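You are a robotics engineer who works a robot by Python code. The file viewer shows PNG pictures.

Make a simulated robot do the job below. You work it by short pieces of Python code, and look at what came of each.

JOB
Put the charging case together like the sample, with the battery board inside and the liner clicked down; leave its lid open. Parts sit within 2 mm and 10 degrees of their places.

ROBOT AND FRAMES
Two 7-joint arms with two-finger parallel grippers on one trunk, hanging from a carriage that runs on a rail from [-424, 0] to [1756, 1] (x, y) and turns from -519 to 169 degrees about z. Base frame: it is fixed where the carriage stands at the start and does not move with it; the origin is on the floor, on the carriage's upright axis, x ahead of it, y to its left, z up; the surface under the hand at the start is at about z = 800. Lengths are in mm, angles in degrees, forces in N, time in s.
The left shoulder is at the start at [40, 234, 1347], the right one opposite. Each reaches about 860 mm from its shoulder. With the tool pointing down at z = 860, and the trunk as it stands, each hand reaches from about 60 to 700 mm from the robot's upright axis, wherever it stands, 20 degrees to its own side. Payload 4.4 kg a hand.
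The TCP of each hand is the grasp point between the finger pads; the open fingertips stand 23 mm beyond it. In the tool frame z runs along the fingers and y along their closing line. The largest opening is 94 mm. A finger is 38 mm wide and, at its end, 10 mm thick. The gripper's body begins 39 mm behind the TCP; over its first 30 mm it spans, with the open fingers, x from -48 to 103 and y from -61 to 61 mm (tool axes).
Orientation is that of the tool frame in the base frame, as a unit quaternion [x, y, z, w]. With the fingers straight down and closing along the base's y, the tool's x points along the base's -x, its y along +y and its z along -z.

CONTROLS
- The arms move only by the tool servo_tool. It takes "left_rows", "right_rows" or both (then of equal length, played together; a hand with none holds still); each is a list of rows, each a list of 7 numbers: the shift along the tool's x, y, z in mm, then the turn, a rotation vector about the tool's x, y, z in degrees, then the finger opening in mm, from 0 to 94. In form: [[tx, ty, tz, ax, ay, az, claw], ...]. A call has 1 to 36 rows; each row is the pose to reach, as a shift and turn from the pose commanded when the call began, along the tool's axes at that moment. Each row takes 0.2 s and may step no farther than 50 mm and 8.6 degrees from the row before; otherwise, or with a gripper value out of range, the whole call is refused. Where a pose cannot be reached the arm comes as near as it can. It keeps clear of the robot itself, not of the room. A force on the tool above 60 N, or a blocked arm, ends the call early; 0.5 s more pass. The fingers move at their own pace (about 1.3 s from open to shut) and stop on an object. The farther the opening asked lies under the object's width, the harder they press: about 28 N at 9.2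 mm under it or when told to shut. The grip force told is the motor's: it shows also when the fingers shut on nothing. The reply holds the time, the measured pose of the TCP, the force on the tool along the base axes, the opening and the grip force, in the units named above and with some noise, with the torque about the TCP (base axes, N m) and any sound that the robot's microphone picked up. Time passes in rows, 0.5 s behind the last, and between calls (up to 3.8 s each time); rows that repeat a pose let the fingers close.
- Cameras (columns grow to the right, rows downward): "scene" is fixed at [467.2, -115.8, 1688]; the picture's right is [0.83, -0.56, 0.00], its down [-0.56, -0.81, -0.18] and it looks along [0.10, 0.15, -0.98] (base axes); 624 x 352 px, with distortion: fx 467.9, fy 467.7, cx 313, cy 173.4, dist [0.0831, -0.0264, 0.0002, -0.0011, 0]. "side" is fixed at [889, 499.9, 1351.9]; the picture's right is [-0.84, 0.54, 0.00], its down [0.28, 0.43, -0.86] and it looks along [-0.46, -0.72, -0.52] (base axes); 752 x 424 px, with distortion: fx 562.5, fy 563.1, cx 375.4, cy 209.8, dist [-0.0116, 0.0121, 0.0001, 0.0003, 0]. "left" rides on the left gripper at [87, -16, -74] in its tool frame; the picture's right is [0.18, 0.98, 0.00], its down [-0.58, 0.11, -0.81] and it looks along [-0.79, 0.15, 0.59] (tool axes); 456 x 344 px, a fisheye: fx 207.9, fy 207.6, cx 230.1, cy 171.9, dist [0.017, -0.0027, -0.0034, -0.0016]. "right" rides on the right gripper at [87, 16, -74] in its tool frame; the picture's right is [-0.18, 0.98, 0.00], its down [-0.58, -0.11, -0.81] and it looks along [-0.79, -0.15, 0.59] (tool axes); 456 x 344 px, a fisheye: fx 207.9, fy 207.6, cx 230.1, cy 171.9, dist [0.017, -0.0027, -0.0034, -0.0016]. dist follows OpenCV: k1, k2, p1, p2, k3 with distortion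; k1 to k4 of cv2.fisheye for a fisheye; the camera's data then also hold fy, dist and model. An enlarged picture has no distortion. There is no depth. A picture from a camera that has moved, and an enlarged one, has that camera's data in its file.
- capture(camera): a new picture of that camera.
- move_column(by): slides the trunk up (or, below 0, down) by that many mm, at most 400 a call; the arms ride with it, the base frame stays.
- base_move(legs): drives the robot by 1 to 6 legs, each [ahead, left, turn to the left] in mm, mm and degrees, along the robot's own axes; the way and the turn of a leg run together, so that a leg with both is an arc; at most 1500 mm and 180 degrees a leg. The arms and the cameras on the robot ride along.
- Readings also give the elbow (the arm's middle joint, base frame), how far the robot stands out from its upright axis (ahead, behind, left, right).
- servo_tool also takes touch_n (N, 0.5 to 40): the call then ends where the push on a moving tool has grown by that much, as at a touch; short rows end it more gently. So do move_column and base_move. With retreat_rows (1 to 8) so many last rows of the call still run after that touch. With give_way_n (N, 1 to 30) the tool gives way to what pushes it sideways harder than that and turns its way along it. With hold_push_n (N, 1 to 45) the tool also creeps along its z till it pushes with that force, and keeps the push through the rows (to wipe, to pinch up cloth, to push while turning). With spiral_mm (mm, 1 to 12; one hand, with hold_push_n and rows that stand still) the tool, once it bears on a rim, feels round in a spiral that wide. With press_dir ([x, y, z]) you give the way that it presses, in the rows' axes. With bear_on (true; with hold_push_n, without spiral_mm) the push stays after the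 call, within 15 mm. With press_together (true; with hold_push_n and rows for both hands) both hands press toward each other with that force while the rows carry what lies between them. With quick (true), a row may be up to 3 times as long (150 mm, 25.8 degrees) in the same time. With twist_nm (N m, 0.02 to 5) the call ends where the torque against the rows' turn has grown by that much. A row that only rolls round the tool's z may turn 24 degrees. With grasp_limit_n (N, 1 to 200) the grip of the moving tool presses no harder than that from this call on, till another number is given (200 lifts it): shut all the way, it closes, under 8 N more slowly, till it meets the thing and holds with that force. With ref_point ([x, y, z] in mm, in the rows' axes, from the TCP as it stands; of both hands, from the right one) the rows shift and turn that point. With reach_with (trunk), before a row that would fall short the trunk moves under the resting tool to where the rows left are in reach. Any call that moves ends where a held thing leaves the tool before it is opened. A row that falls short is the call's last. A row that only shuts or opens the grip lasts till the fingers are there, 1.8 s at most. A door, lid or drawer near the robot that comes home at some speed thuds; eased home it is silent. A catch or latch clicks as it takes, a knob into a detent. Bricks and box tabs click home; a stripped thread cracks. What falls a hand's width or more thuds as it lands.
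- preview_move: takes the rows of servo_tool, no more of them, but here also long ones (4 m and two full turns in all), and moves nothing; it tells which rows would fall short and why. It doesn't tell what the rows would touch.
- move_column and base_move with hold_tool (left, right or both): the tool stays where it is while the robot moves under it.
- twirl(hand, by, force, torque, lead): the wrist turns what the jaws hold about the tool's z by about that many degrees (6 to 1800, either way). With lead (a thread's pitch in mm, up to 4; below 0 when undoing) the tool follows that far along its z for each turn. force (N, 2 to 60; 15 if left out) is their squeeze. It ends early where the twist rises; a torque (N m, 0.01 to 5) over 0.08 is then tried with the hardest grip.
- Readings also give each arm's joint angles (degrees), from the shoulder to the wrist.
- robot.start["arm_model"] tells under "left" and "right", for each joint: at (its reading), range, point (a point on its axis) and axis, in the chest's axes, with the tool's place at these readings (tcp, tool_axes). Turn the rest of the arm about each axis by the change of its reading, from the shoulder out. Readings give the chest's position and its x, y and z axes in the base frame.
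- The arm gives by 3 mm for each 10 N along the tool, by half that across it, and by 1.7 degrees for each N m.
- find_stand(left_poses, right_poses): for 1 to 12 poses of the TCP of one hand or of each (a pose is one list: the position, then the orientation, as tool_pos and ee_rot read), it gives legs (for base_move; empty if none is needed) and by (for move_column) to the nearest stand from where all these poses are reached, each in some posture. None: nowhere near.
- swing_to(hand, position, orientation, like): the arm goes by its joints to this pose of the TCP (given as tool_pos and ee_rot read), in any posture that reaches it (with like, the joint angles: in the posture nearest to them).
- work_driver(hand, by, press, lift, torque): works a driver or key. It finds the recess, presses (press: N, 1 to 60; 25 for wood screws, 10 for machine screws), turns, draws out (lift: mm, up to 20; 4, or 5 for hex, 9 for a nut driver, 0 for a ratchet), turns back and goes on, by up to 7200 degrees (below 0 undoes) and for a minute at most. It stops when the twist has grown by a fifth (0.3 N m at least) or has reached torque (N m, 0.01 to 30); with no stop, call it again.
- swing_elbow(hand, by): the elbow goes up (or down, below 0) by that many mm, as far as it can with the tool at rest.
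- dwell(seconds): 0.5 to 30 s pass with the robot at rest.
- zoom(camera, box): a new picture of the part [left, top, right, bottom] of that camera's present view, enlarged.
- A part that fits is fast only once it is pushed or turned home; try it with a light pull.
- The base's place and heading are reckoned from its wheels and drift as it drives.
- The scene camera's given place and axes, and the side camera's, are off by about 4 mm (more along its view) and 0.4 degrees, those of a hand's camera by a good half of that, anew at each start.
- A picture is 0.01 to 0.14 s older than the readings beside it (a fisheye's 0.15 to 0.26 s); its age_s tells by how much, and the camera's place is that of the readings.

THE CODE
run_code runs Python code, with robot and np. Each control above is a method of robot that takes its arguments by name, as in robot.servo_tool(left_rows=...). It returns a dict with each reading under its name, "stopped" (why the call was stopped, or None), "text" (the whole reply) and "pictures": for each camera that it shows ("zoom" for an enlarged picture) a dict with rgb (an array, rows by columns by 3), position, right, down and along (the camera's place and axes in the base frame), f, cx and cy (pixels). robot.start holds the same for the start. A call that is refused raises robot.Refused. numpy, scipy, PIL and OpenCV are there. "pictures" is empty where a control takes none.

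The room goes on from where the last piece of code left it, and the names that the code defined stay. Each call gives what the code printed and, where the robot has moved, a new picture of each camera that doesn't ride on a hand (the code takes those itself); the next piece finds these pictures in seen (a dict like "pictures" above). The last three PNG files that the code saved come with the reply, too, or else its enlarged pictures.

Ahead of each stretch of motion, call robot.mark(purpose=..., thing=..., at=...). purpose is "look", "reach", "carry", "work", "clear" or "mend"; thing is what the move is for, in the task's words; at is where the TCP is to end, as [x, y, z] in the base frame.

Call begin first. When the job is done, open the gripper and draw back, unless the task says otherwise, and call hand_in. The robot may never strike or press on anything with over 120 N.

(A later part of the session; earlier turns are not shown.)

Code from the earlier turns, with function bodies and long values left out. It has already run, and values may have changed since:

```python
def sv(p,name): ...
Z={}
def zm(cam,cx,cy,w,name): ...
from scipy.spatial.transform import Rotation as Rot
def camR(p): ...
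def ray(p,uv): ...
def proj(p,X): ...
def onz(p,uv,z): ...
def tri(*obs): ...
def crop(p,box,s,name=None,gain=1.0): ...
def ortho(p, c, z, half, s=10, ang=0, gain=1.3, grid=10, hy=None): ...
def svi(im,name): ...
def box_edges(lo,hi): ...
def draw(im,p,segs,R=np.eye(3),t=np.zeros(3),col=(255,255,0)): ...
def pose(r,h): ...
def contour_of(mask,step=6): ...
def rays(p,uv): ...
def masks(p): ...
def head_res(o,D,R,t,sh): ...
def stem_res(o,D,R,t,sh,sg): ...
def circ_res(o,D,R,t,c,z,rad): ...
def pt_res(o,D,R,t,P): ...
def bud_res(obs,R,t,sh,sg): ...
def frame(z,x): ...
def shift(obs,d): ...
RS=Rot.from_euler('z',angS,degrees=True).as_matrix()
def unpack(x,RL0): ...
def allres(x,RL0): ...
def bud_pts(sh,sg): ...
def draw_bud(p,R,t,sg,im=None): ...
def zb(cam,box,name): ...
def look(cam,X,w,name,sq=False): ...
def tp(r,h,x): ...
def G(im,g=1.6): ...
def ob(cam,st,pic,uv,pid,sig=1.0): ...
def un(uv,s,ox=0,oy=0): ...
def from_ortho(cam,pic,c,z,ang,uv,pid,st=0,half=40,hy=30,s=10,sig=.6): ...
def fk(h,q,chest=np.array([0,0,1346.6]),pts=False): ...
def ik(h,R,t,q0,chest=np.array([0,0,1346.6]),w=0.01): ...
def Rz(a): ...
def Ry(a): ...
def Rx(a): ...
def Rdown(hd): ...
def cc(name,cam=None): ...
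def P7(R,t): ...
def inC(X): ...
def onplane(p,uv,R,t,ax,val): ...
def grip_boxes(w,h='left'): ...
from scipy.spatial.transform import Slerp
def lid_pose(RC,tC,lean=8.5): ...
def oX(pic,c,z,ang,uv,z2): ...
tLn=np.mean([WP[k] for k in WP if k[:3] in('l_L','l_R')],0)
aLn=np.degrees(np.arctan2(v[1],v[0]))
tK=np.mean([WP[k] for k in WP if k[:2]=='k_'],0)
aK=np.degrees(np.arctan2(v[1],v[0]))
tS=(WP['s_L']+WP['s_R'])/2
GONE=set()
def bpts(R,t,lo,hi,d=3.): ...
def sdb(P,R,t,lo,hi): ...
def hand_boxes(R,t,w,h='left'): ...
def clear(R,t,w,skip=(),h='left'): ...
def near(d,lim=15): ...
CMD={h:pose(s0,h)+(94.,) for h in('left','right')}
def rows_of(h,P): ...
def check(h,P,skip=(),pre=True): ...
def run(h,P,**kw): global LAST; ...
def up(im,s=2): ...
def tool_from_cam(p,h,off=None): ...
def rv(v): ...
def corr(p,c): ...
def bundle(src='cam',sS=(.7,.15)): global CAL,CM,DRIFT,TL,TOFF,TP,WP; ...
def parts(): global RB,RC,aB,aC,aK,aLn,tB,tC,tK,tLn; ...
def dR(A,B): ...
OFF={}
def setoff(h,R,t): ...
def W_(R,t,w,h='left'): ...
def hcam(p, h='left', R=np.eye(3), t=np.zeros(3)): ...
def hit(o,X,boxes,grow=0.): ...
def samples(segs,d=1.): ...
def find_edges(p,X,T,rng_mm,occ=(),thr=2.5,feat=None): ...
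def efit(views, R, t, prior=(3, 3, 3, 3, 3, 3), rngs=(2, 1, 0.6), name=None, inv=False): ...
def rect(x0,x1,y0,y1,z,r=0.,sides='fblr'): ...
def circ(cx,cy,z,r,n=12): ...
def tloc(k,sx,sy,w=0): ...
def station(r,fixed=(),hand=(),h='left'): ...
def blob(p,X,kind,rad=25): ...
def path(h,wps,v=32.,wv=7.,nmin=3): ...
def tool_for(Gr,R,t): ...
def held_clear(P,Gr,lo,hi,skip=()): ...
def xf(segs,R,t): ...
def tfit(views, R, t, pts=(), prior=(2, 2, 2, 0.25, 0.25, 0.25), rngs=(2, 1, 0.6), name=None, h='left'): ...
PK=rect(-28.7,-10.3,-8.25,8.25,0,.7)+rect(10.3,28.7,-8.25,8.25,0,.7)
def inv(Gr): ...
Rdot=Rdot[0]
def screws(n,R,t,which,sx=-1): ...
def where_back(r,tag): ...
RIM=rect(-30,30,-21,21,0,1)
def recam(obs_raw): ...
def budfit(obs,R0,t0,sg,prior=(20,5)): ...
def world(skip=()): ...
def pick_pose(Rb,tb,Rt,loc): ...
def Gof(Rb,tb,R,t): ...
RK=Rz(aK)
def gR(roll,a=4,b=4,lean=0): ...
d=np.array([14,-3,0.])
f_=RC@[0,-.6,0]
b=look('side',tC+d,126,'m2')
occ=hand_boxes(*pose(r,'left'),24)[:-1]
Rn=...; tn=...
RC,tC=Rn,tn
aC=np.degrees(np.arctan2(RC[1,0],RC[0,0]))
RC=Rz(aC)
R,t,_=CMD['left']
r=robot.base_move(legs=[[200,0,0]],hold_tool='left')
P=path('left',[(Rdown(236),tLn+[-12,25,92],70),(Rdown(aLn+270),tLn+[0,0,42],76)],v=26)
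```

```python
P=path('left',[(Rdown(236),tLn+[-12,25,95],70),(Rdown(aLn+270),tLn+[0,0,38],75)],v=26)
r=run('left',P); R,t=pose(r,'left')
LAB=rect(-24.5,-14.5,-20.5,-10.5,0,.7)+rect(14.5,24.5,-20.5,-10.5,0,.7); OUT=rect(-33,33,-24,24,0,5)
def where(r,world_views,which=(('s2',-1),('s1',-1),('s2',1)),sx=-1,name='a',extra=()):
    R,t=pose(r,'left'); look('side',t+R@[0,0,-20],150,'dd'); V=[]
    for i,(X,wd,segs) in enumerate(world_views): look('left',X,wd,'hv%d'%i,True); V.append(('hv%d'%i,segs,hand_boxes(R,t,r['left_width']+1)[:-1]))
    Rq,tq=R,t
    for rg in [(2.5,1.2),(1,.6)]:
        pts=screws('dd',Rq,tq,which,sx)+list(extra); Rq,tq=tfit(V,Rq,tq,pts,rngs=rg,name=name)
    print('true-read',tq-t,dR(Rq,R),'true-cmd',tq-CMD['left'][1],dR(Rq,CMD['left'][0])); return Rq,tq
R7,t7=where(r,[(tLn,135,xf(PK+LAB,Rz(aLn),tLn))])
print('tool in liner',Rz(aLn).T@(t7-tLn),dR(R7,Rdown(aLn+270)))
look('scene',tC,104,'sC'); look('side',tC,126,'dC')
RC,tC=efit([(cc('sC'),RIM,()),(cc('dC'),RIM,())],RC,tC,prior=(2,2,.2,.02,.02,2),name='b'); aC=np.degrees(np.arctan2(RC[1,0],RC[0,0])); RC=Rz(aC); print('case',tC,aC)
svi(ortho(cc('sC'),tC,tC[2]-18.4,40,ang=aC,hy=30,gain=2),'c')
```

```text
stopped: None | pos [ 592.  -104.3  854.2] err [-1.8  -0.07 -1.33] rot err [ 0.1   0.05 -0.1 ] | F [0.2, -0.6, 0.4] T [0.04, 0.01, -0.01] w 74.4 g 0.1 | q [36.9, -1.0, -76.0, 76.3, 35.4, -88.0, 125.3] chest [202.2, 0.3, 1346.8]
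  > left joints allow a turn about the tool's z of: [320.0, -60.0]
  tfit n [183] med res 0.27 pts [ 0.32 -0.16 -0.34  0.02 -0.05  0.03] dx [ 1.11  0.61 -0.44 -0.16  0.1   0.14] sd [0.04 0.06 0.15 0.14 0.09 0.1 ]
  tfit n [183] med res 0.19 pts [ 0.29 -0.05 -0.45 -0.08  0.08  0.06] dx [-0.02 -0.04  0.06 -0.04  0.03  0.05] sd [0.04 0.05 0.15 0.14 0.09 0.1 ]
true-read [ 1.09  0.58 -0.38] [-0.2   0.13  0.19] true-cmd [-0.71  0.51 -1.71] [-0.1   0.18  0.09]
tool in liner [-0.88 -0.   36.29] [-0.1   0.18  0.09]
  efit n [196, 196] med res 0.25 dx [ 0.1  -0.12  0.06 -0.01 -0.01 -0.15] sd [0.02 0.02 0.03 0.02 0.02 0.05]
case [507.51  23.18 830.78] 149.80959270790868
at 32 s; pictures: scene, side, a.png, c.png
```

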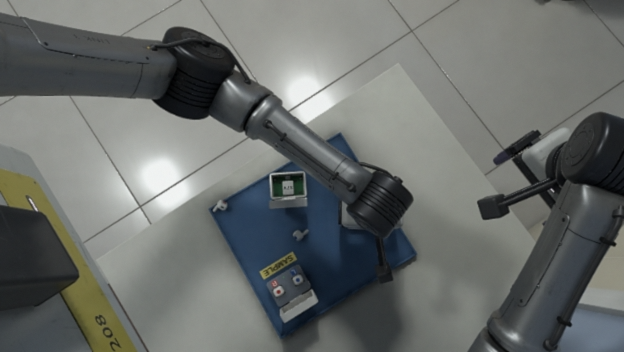

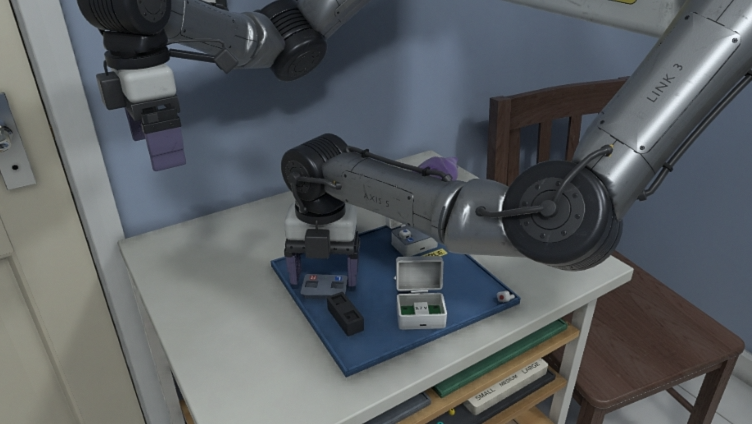

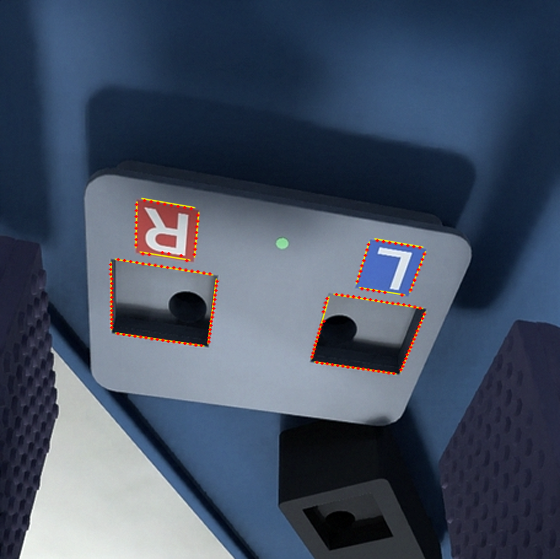

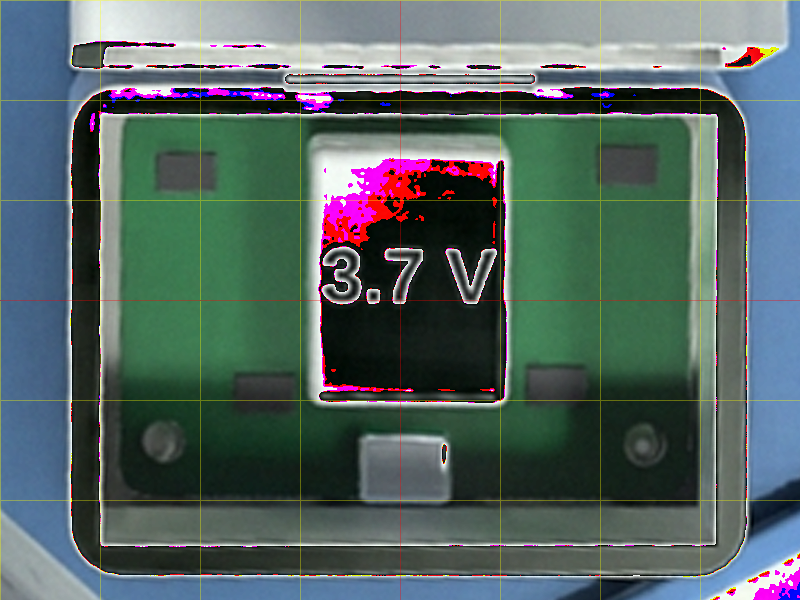

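```python
OFF['left']=(np.eye(3),.6*(CMD['left'][1]-t7))
P=path('left',[W_(Rdown(aLn+270),tLn+[0,0,18.5],72)],v=10); print(near(clear(Rdown(aLn+270),tLn+[0,0,18.5],75)))
r=run('left',P+[P[-1][:2]+(0.,)],grasp_limit_n=12)
R8,t8=where(r,[(tK,80,xf(PK,Rz(aK),tK)),(tS,70,xf(LAB,RS,WP['s_led']+RS@[0,17,0]))])
look('left',tLn,150,'hl',True); look('side',tLn,126,'dl'); occ=hand_boxes(R8,t8,66.5)[:-1]+[world()['block']]
Rl,tl=efit([(hcam(Z['hl'],'left',R8,t8),PK+LAB,occ),(cc('dl'),PK+LAB,occ)],Rz(aLn),tLn,prior=(2,2,1,1,1,2),name='b')
GL=Gof(Rl,tl,R8,t8); print('tool in liner',GL[1],dR(R8,Rl@Rdown(270)))
```

```text
{'rimX': 3.0, 'liner': 4.5, 'mat': 6.7, 'block': 11.3, 'table': 12.5}
stopped: None | pos [ 593.1 -104.1  837.6] err [-1.13  0.44  0.55] rot err [ 0.15 -0.05 -0.1 ] | F [-0.5, 0.1, -0.3] T [-0.03, 0.01, -0.03] w 65.4 g 9.7 | q [36.0, -1.7, -76.4, 73.1, 34.5, -85.5, 124.3] chest [202.1, 0.3, 1346.8]
  > left joints allow a turn about the tool's z of: [320.0, -60.0]
  tfit n [34, 0] med res 1.11 pts [ 0.97  0.69  0.24  0.36  0.65 -1.36] dx [-0.47  1.44 -0.34 -0.2   0.95  0.02] sd [0.17 0.09 0.22 0.21 0.15 0.19]
  tfit n [27, 0] med res 1.0 pts [ 0.7   0.58 -0.08  0.19  0.41 -0.95] dx [-0.07 -0.    0.34 -0.28  0.23 -0.18] sd [0.17 0.09 0.23 0.21 0.15 0.19]
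true-read [-0.53  1.43  0.  ] [-0.49  1.18 -0.17] true-cmd [-1.66  1.87  0.55] [-0.33  1.13 -0.27]
  efit n [93, 187] med res 0.29 dx [-0.8   0.4   0.33  0.24  0.28 -0.2 ] sd [0.02 0.04 0.03 0.16 0.09 0.09]
tool in liner [-1.21  0.23 19.74] [-0.69  1.05 -0.07]
at 34 s; pictures: scene, side, a.png, b.png
```

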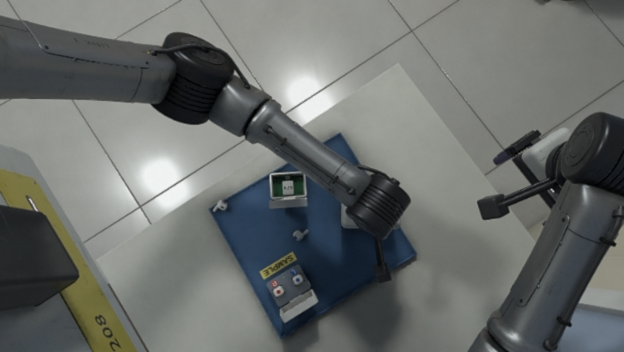

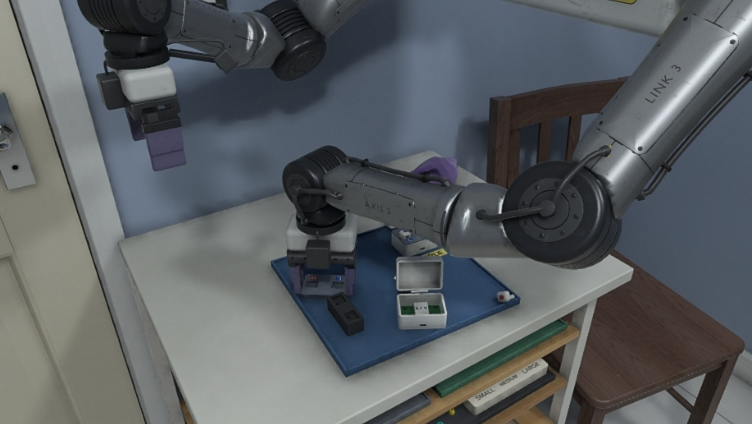

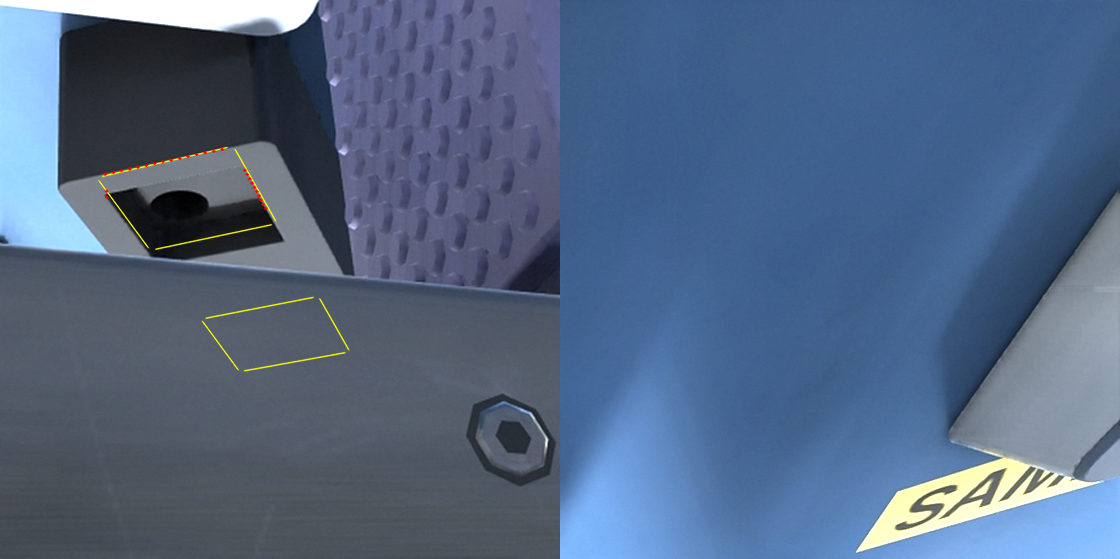

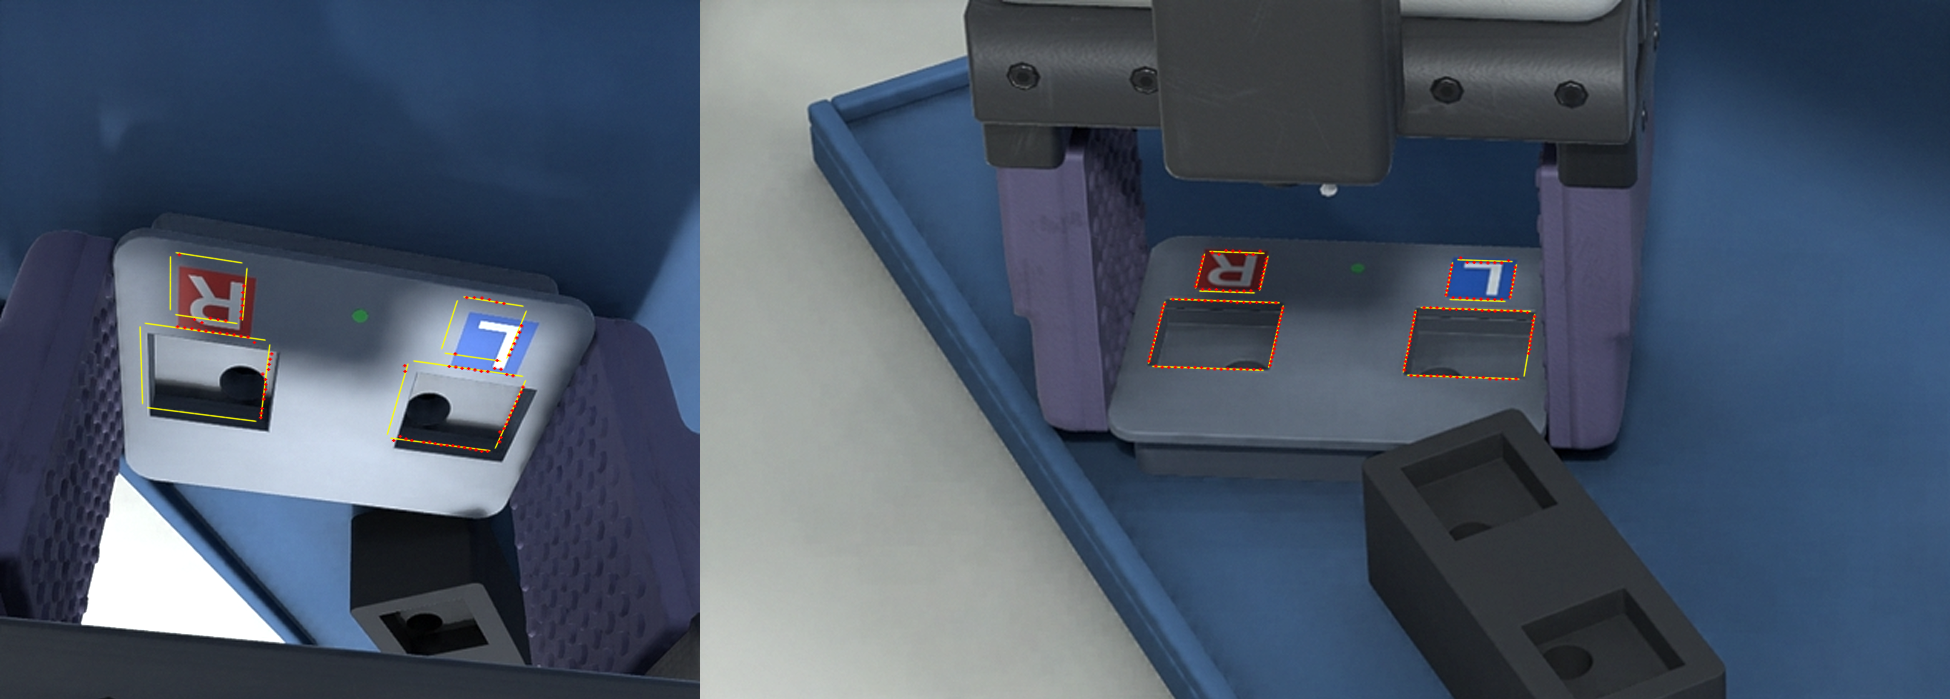

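```python
k=560/456; R,t=pose(r,'left')
fx=screws('dd',R,t+[.5,0,-1.5],(('s2',-1),('s1',1),('s2',1)))
hd=[('hv1',un((856-560,552),k),WP['y2']),('hv1',un((897-560,492),k),WP['y3']),('hv0',un((106,194),k),tK+RK@[28.7,8.25,0]),('hv0',un((284,241),k),tK+RK@[10.3,-8.25,0])]
R8,t8=station(r,fx,hd); occ=hand_boxes(R8,t8,66.5)[:-1]
R8,t8=tfit([('hv0',xf(PK[4:],RK,tK),occ)],R8,t8,fx+hd,rngs=(.8,.5)); occ+=[world()['block']]
Rl,tl=efit([(hcam(Z['hl'],'left',R8,t8),PK+LAB,occ),(cc('dl'),PK+LAB,occ)],Rz(aLn),tLn+Rz(aLn)@[-.8,0,0],prior=(2,2,1,1,1,2),rngs=(1,.6,.4),name='b')
GL=Gof(Rl,tl,R8,t8); print('true-cmd',t8-CMD['left'][1],'tool in liner',GL[1],dR(R8,Rl@Rdown(270)))
pd_=cc('dl'); k=700/421
print('body bottom',[onplane(pd_,un(uv,k),Rl,tl,2,-10.9) for uv in [(1142-700,474),(1360-700,480)]],'flange bottom',onplane(pd_,un((1250-700,447),k),Rl,tl,1,24))
ph=hcam(Z['hl'],'left',R8,t8); k=700/456; print([onplane(ph,un(uv,k),Rl,tl,2,-10.9) for uv in [(153,222),(165,213),(350,243),(545,274),(557,283)]])
```

```text
true-read [-0.2  -0.29 -2.06 -0.09 -0.04  0.05] res [ 0.29 -0.52 -0.29  0.04 -0.73  0.46 -0.06  0.07  0.    0.08 -0.87 -0.06  0.4  -0.32]
  tfit n [39] med res 0.17 pts [ 0.23 -0.35 -0.18  0.08 -0.48  0.39 -0.04  0.11  0.01  0.13 -0.85  0.08  0.43 -0.16] dx [-0.   -0.01 -0.   -0.02 -0.   -0.  ] sd [0.06 0.06 0.08 0.09 0.03 0.04]
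  efit n [191, 187] med res 0.25 dx [ 0.09 -0.02  0.   -0.18 -0.   -0.04] sd [0.02 0.02 0.02 0.12 0.06 0.06]
true-cmd [-1.33  0.14 -1.51] tool in liner [ 0.08 -0.69 18.01] [ 0.19 -0.19 -0.01]
body bottom [array([ 28.19,  20.58, -10.9 ]), array([ -4.9 ,  20.07, -10.9 ])] flange bottom [10.74 24.   -1.93]
[array([ 29.51, -18.7 , -10.9 ]), array([ 27.87, -20.41, -10.9 ]), array([  2.17, -20.55, -10.9 ]), array([-26.76, -20.8 , -10.9 ]), array([-29.06, -19.64, -10.9 ])]
at 34 s; pictures: b.png
```

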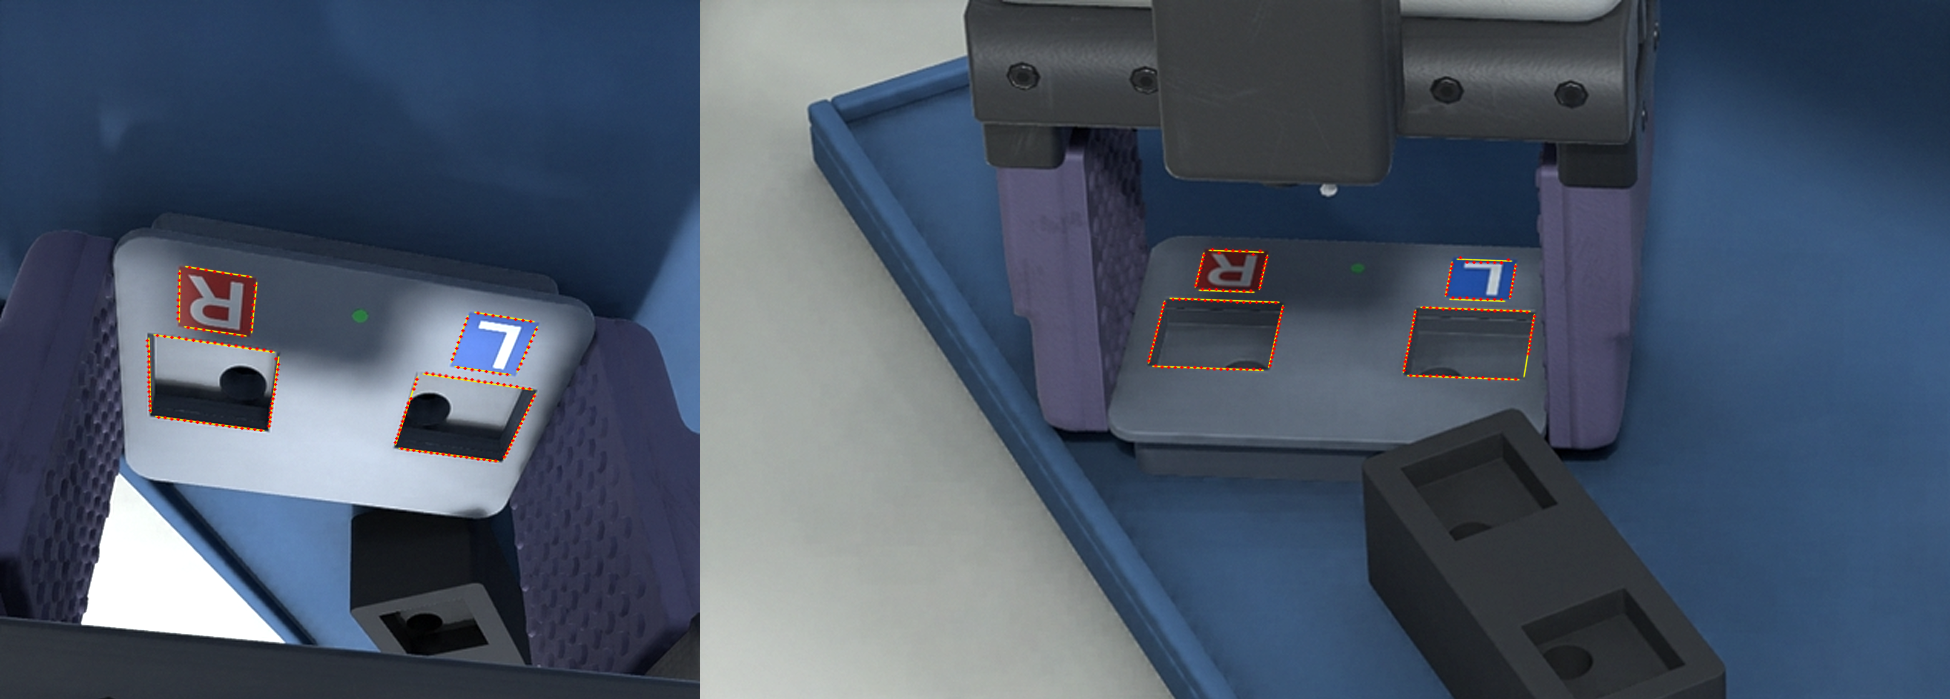

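```python
GONE.add('liner'); OFF['left']=(np.eye(3),np.array([.7,-.3,1.2]))
Rt,tt=tool_for(GL,RC,tC+[0,0,14])
P=path('left',[W_(Rdown(233),t8+[-1,-2,22],0),W_(Rdown(200),t8+[-4,18,52],0),W_(Rdown(125),[560,0,893],0),W_(Rdown(70),tt+[14,15,25],0),W_(Rt,tt+[1,2,8],0),W_(Rt,tt,0)],v=18,wv=8.2)
check('left',P,skip=('mat','table')); m=held_clear(P[2:],GL,(-33,-24,-11),(33,24,0),skip=('mat','table'))
assert m['lid']>2 and len(P)<=36
robot.mark(purpose='carry',thing='liner',at=[float(x) for x in tt-[0,0,8]])
r=run('left',P)
look('left',tC,150,'hl',True); look('side',tC+[0,0,15],150,'dd'); look('scene',tC,104,'ss')
svi(up(G(Z['hl']['rgb'],1.2)),'a'); svi(up(G(Z['dd']['rgb'],1.3)),'b'); svi(up(G(Z['ss']['rgb'],1.3)),'c')
```

```text
27 rows; max step 17.5 clear {'lid': 9.3, 'wallF': 10.2, 'wallB': 10.6, 'block': 19.9, 'wallL': 21.8, 'wallR': 23.0, 'rimX': 24.1}
every row is in reach
held part clear {'lid': 2.9, 'wallF': 4.2, 'wallB': 4.2, 'wallL': 4.2, 'wallR': 4.2, 'block': 9.1, 'rimF': 25.0}
stopped: None | pos [507.1  22.8 863.8] err [-1.39 -0.72 -0.18] rot err [0.08 0.28 0.3 ] | F [0.4, 0.0, 0.7] T [0.03, 0.0, 0.03] w 65.4 g 10.2 | q [60.8, 17.4, -115.3, 107.0, 51.2, -69.4, -16.8] chest [202.1, 0.3, 1346.7]
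  > left joints allow a turn about the tool's z of: [180.0, -270.0]
at 39 s; pictures: scene, side, a.png, b.png, c.png
```

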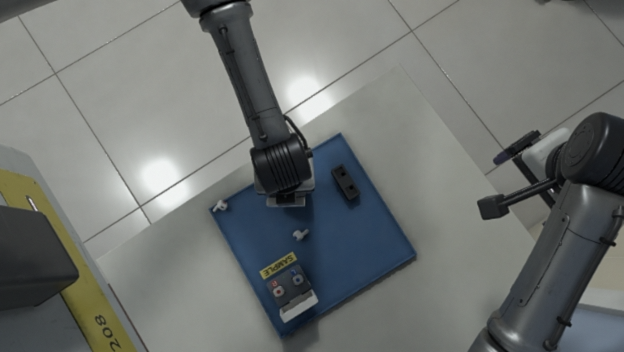

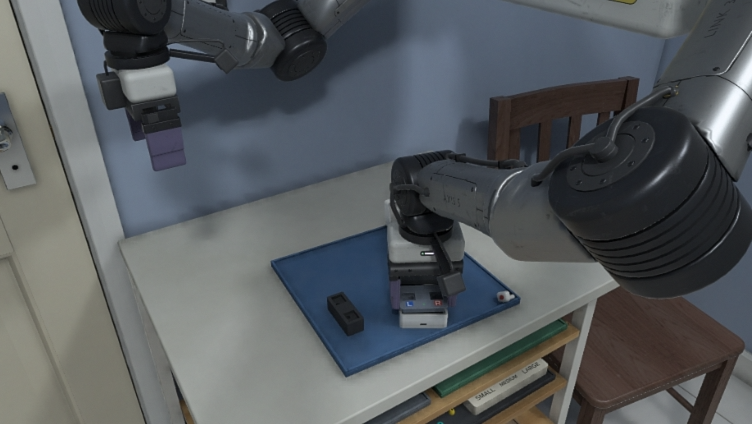

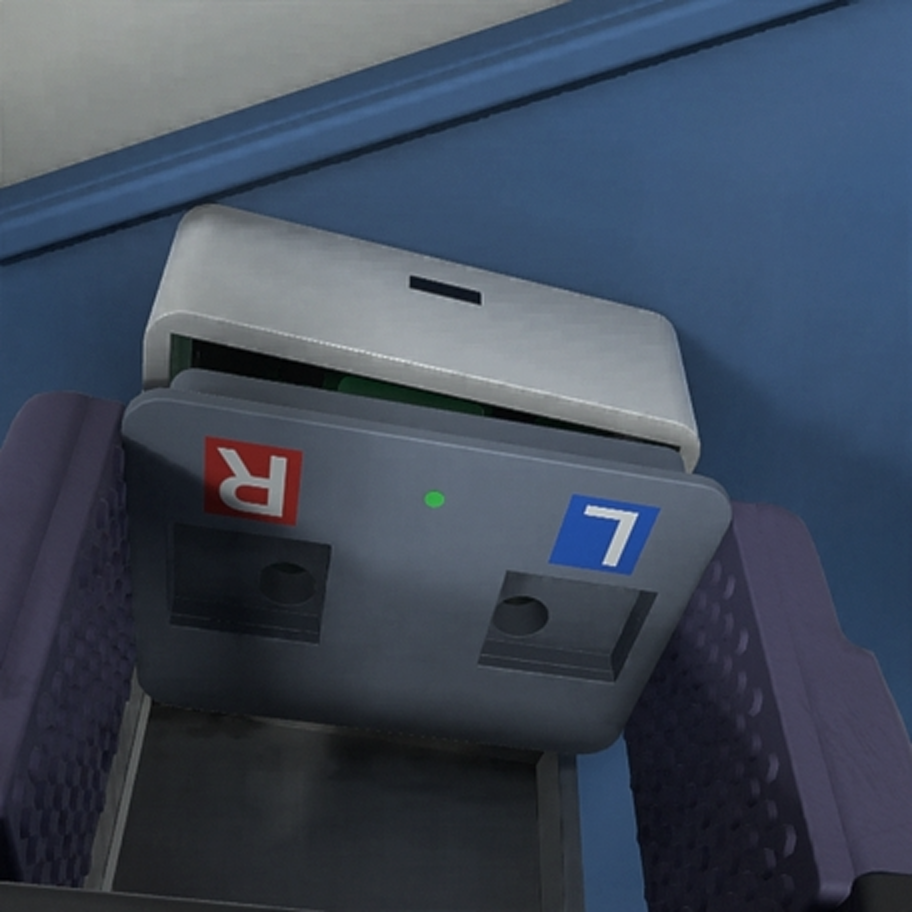

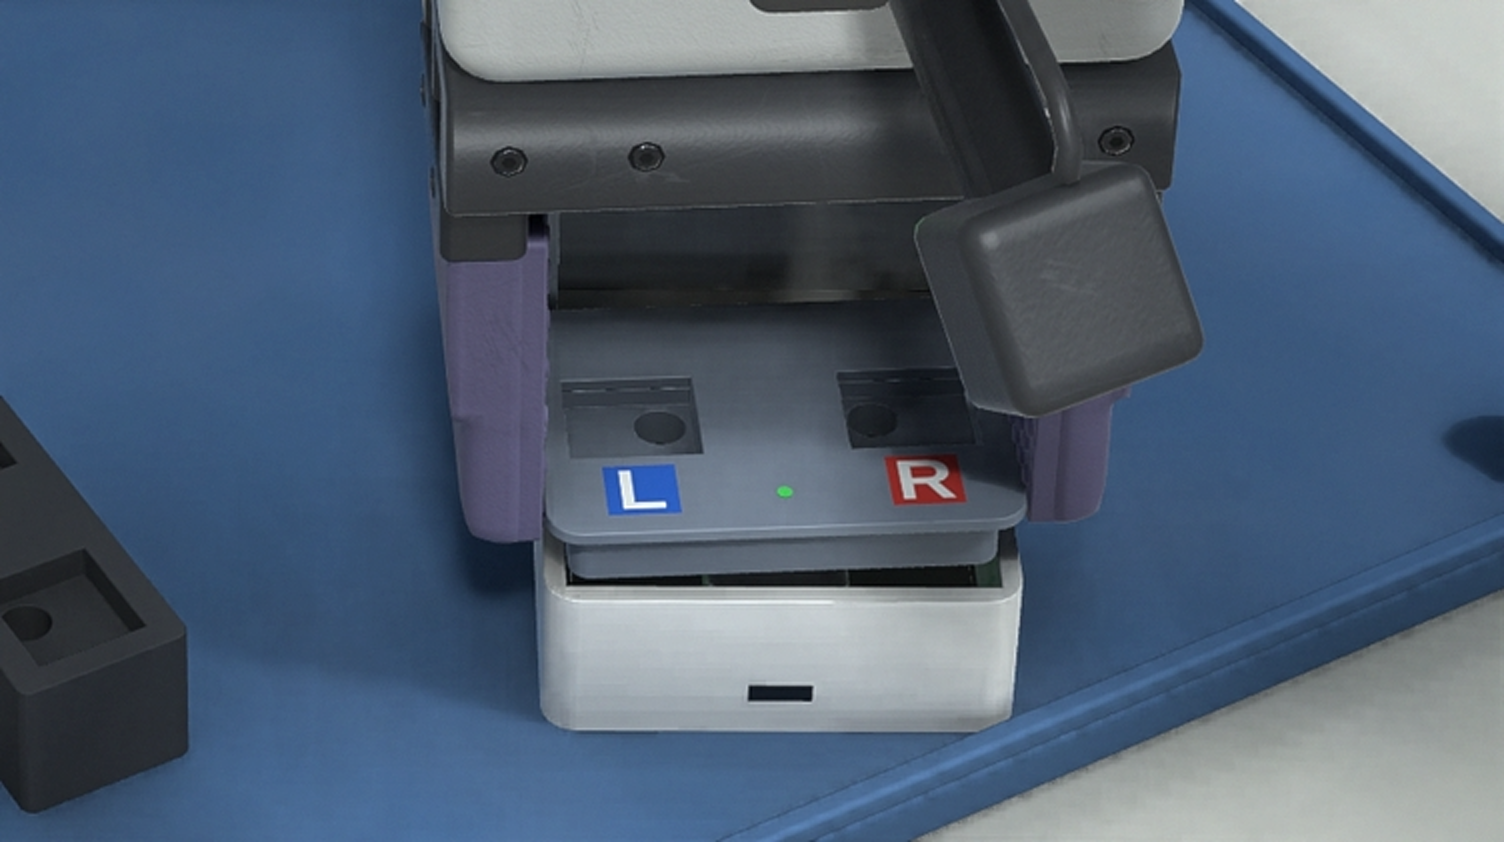

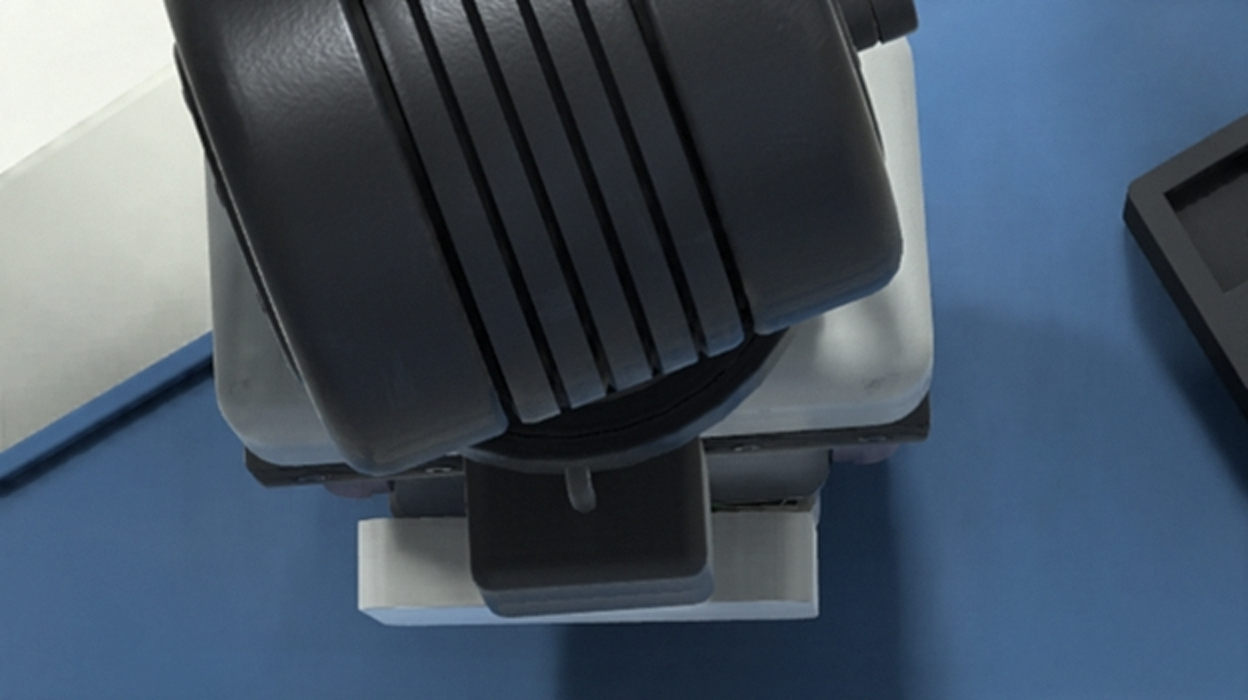

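```python
R,t=pose(r,'left')
look('left',tK,80,'hk',True); look('left',Rdot,60,'hR',True); p=robot.capture(camera='left')['pictures']['left']
fx=[('dd',un(uv,2),tloc(k,1,sy)) for k,sy,uv in [('s2',1,(509,161.5)),('s1',1,(646,157)),('s2',-1,(1116,141.5))]]
hd=[('hR',blob(hcam(Z['hR'],'left',R,t),Rdot,'r',40),Rdot)]
R9,t9=station(r,fx,hd); occ=hand_boxes(R9,t9,66.5)
R9,t9=tfit([('hk',xf(PK,RK,tK),occ[:-1]),('dd',xf(PK+LAB,*inv(GL)),occ)],R9,t9,fx+hd,rngs=(1,.6),name='a'); print('true-cmd',t9-CMD['left'][1],dR(R9,CMD['left'][0]))
ph=hcam(Z['hl'],'left',R9,t9); pd_=cc('dd')
for n,a,b in [('fr',(170,333),(1002,587)),('fl',(680,447),(567,585)),('port tr',(409,287),(812,686)),('port bl',(481,293),(748,701))]: X,e=tri((ph,un(a,2)),(pd_,un(b,2))); print(n,inC(X),e)
ps_=cc('ss'); print('lid top',[inC(onz(ps_,un(uv,2),tC[2]+51)) for uv in [(385,520),(795,513),(390,609),(795,601)]])
q=look('right',tC+[0,0,20],70,'rr',True)
svi(np.hstack([up(G(q['rgb'],1.3)),np.pad(up(G(p['rgb'],1.3)),((0,224),(0,0),(0,0)))]),'b')
prev=None
for Rr,tr,w in P[12:]:
    Ro=Rr@GL[0].T; Q=bpts(Ro,tr-Ro@GL[1],(-33,-24,-11),(33,24,0)); print(inC(tr),round(np.degrees(np.arctan2(Rr[1,0],Rr[0,0]))),round(sdb(Q,*world()['lid']).min(),1),round(clear(Rr,tr,66)['lid'],1))
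```

```text
true-read [ 0.22  1.17 -0.15 -0.08  0.26 -0.09] res [ 0.22  0.27  0.37 -0.01 -0.36 -0.89 -0.36  0.46]
  tfit n [126, 150] med res 0.4 pts [ 0.12 -0.02  0.26 -0.06 -0.11 -0.15  0.08  0.3 ] dx [ 0.08  0.04  0.26 -0.23  0.04 -0.1 ] sd [0.04 0.05 0.05 0.04 0.03 0.03]
true-cmd [-1.1   0.49 -0.08] [-0.23  0.59  0.11]
fr [ 30.92 -21.68   0.72] [ 0.03 -0.03 -0.  ]
fl [-28.84 -18.23   0.27] [ 0.   -0.02  0.02]
port tr [  5.26 -22.9  -15.31] [ 0.03 -0.04  0.01]
port bl [ -3.62 -22.44 -18.05] [-0.05  0.08 -0.04]
lid top [array([32.39, 29.09, 51.  ]), array([-27.05,  32.16,  51.  ]), array([32.34, 42.1 , 51.  ]), array([-26.22,  44.97,  51.  ])]
[-80.77  10.    62.92] 148 23.6 27.9
[-72.63   3.57  63.2 ] 141 11.2 14.0
[-64.83  -2.04  63.37] 133 8.3 1.0
[-57.63  -6.54  63.42] 125 11.8 2.6
[-50.42 -10.65  63.34] 117 11.8 2.6
[-42.71 -14.84  63.09] 109 8.4 2.0
[-34.72 -18.65  62.63] 101 9.6 8.0
[-26.71 -21.61  61.93] 93 13.9 13.9
[-18.92 -23.24  60.97] 85 17.6 19.2
[-11.6  -23.08  59.72] 78 20.2 23.3
[ -5.   -20.63  58.12] 70 21.1 25.7
[-0.92 -7.48 47.36] 63 10.0 16.3
[-0.53 -1.94 38.26] 60 4.8 11.2
[-0.63 -0.9  33.92] 60 3.1 9.5
[-0.68 -0.79 33.21] 60 2.9 9.3
at 39 s; pictures: a.png, b.png
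```

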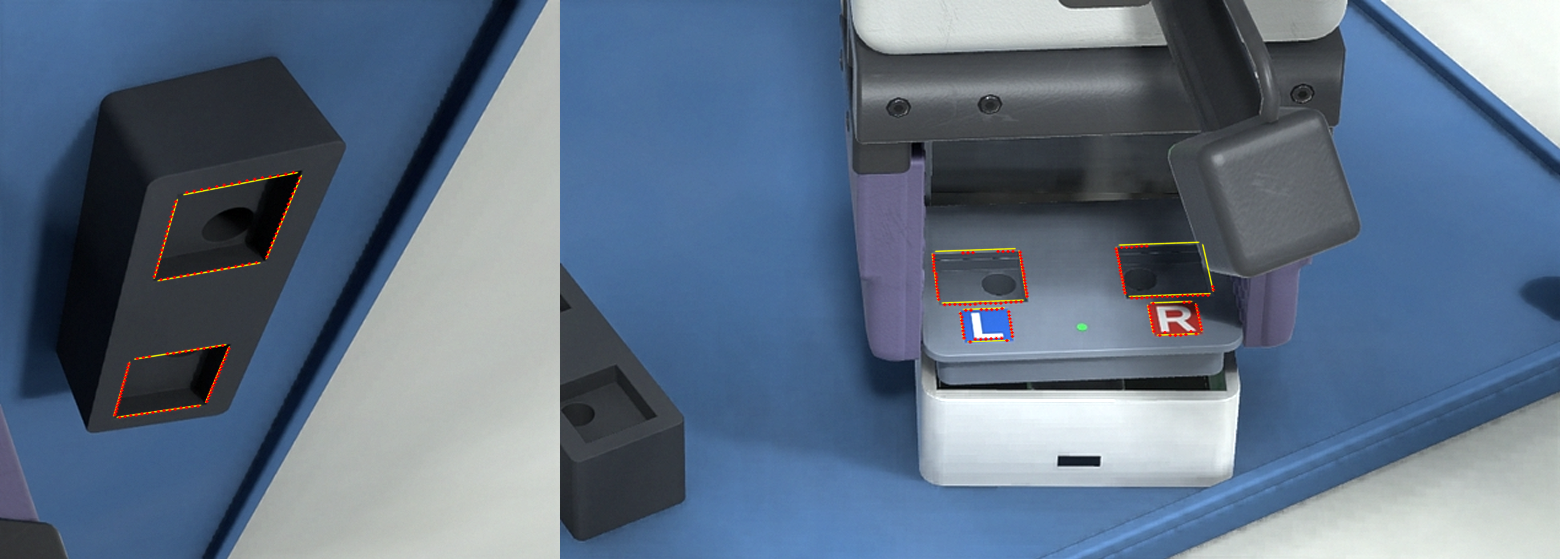

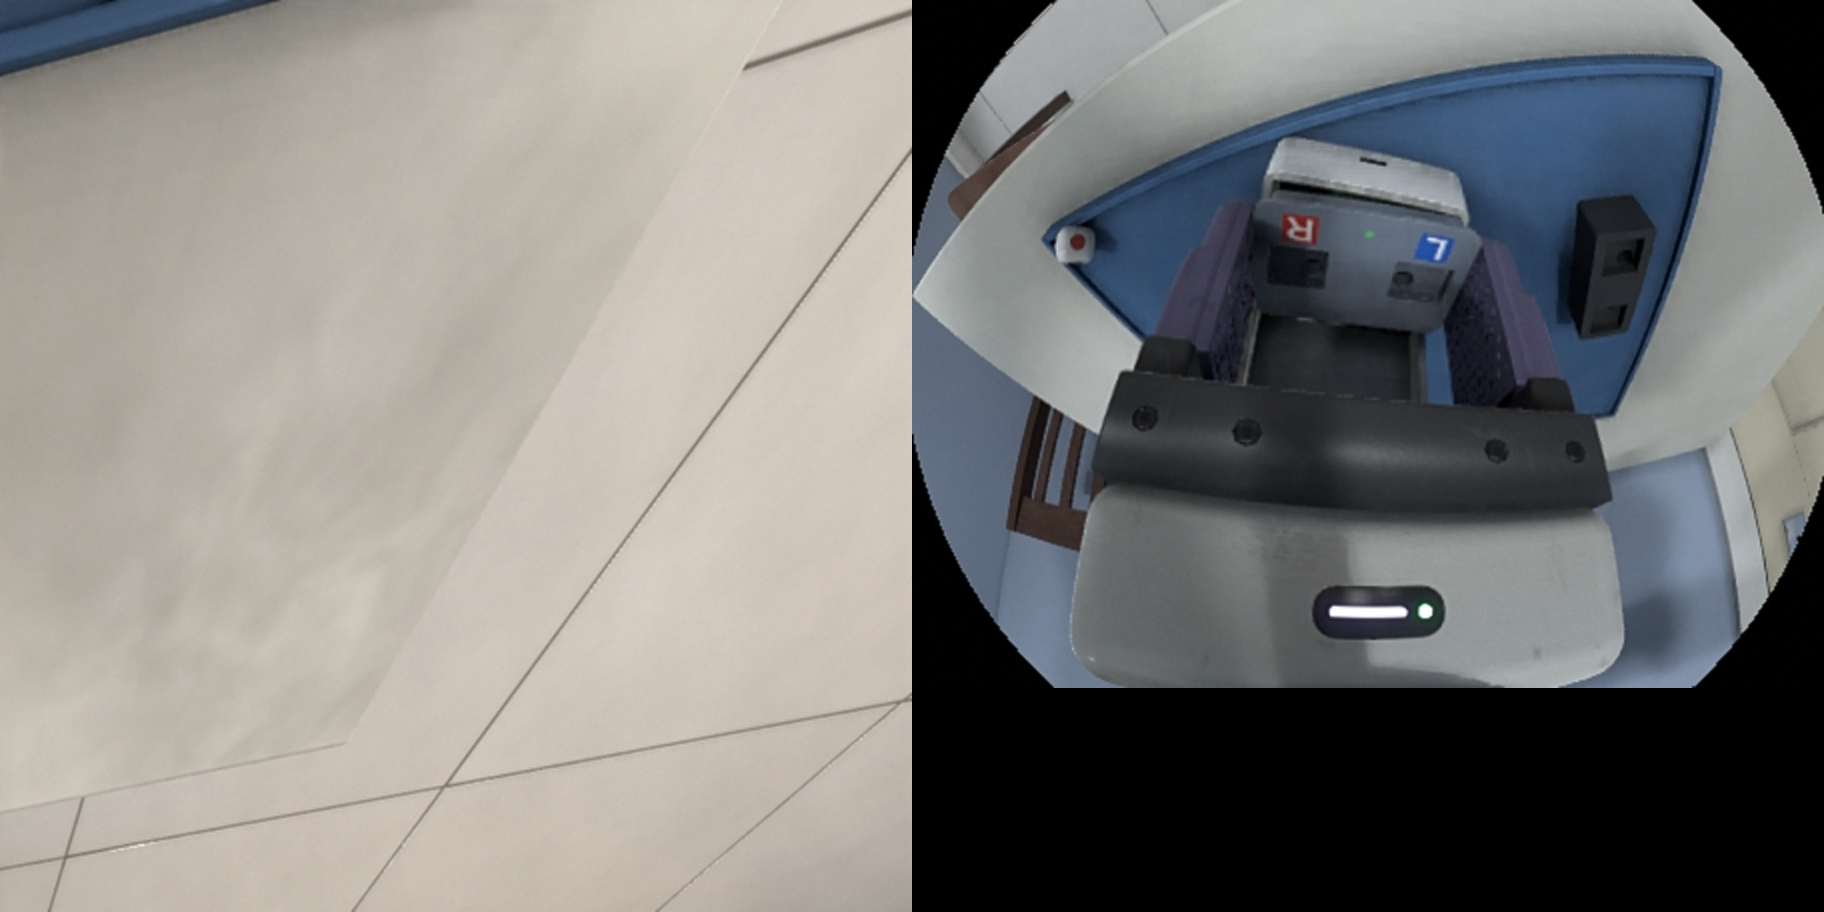

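```python
def check(h,P,skip=(),pre=True,wmin=0,sub=3):
    m={}; Q=[CMD[h]]+list(P)
    for a,b in zip(Q,Q[1:]):
        sl=Slerp([0,1],Rot.from_matrix([a[0],b[0]]))
        for u in (np.arange(sub)+1)/sub:
            for k,d in clear(sl(u).as_matrix(),a[1]+u*(b[1]-a[1]),max(wmin,a[2]+u*(b[2]-a[2])),skip,h).items(): m[k]=min(m.get(k,1e9),d)
    print(len(P),'rows; max step',round(max(np.linalg.norm(b[1]-a[1]) for a,b in zip(Q,Q[1:])),1),'clear',near(m,25))
    if pre: print(robot.preview_move(**{h+'_rows':rows_of(h,P)})['text'])
    return m
PORT=[((-4.5,-24,-15.8),(4.5,-24,-15.8)),((-4.5,-24,-18.8),(4.5,-24,-18.8)),((-4.5,-24,-16.2),(-4.5,-24,-18.4)),((4.5,-24,-16.2),(4.5,-24,-18.4))]
CF=rect(-30,30,-21,21,0,.7,'flr')+rect(-33,33,-24,24,-24,5,'f')
def rel_liner(R9,t9,RC,tC):
    occ=hand_boxes(R9,t9,66.5); ph=hcam(Z['hl'],'left',R9,t9); pd_=cc('dd'); Ro=R9@GL[0].T
    Rl,tl=efit([(ph,PK+LAB,occ[:-1]),(pd_,PK+LAB,occ)],Ro,t9-Ro@GL[1],prior=(1,1,1,.3,.3,.5),rngs=(.8,.5,.3))
    lb=[(Rl,tl,(-33,-24,-2),(33,24,0)),(Rl,tl,(-29.6,-20.6,-11),(29.6,20.6,0))]
    Rc,tc=efit([(ph,CF,occ[:-1]+lb),(pd_,CF,occ+lb)],RC,tC,prior=(2,2,1,.3,.3,2),rngs=(1,.6,.4),name='a')
    print('liner in case',Rc.T@(tl-tc),Rc.T@dR(Rl,Rc),'case',tc,dR(Rc,np.eye(3))); return Rl,tl,Rc,tc
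Rc0=Rz(aC-3.3); Rl,tl,Rc,tc=rel_liner(R9,t9,Rc0,tC+RC@[1.04,-19.95,0]+Rc0@[0,21,0])
print('tool in liner',Gof(Rl,tl,R9,t9)[1],GL[1])
```

```text
efit n [186, 159] med res 0.26 dx [ 0.08 -0.06 -0.15 -0.5   0.11  0.12] sd [0.02 0.08 0.08 0.13 0.12 0.11]
  efit n [98, 117] med res 0.06 dx [-0.13 -0.    0.65  0.55 -0.01  0.33] sd [0.1  0.07 0.09 0.1  0.19 0.16]
liner in case [-1.43 -0.83 14.33] [-0.55 -0.25  3.2 ] case [505.16  23.36 831.43] [  0.22   0.69 146.84]
tool in liner [-0.04 -0.79 18.15] [ 0.08 -0.69 18.01]
at 39 s; pictures: a.png
```

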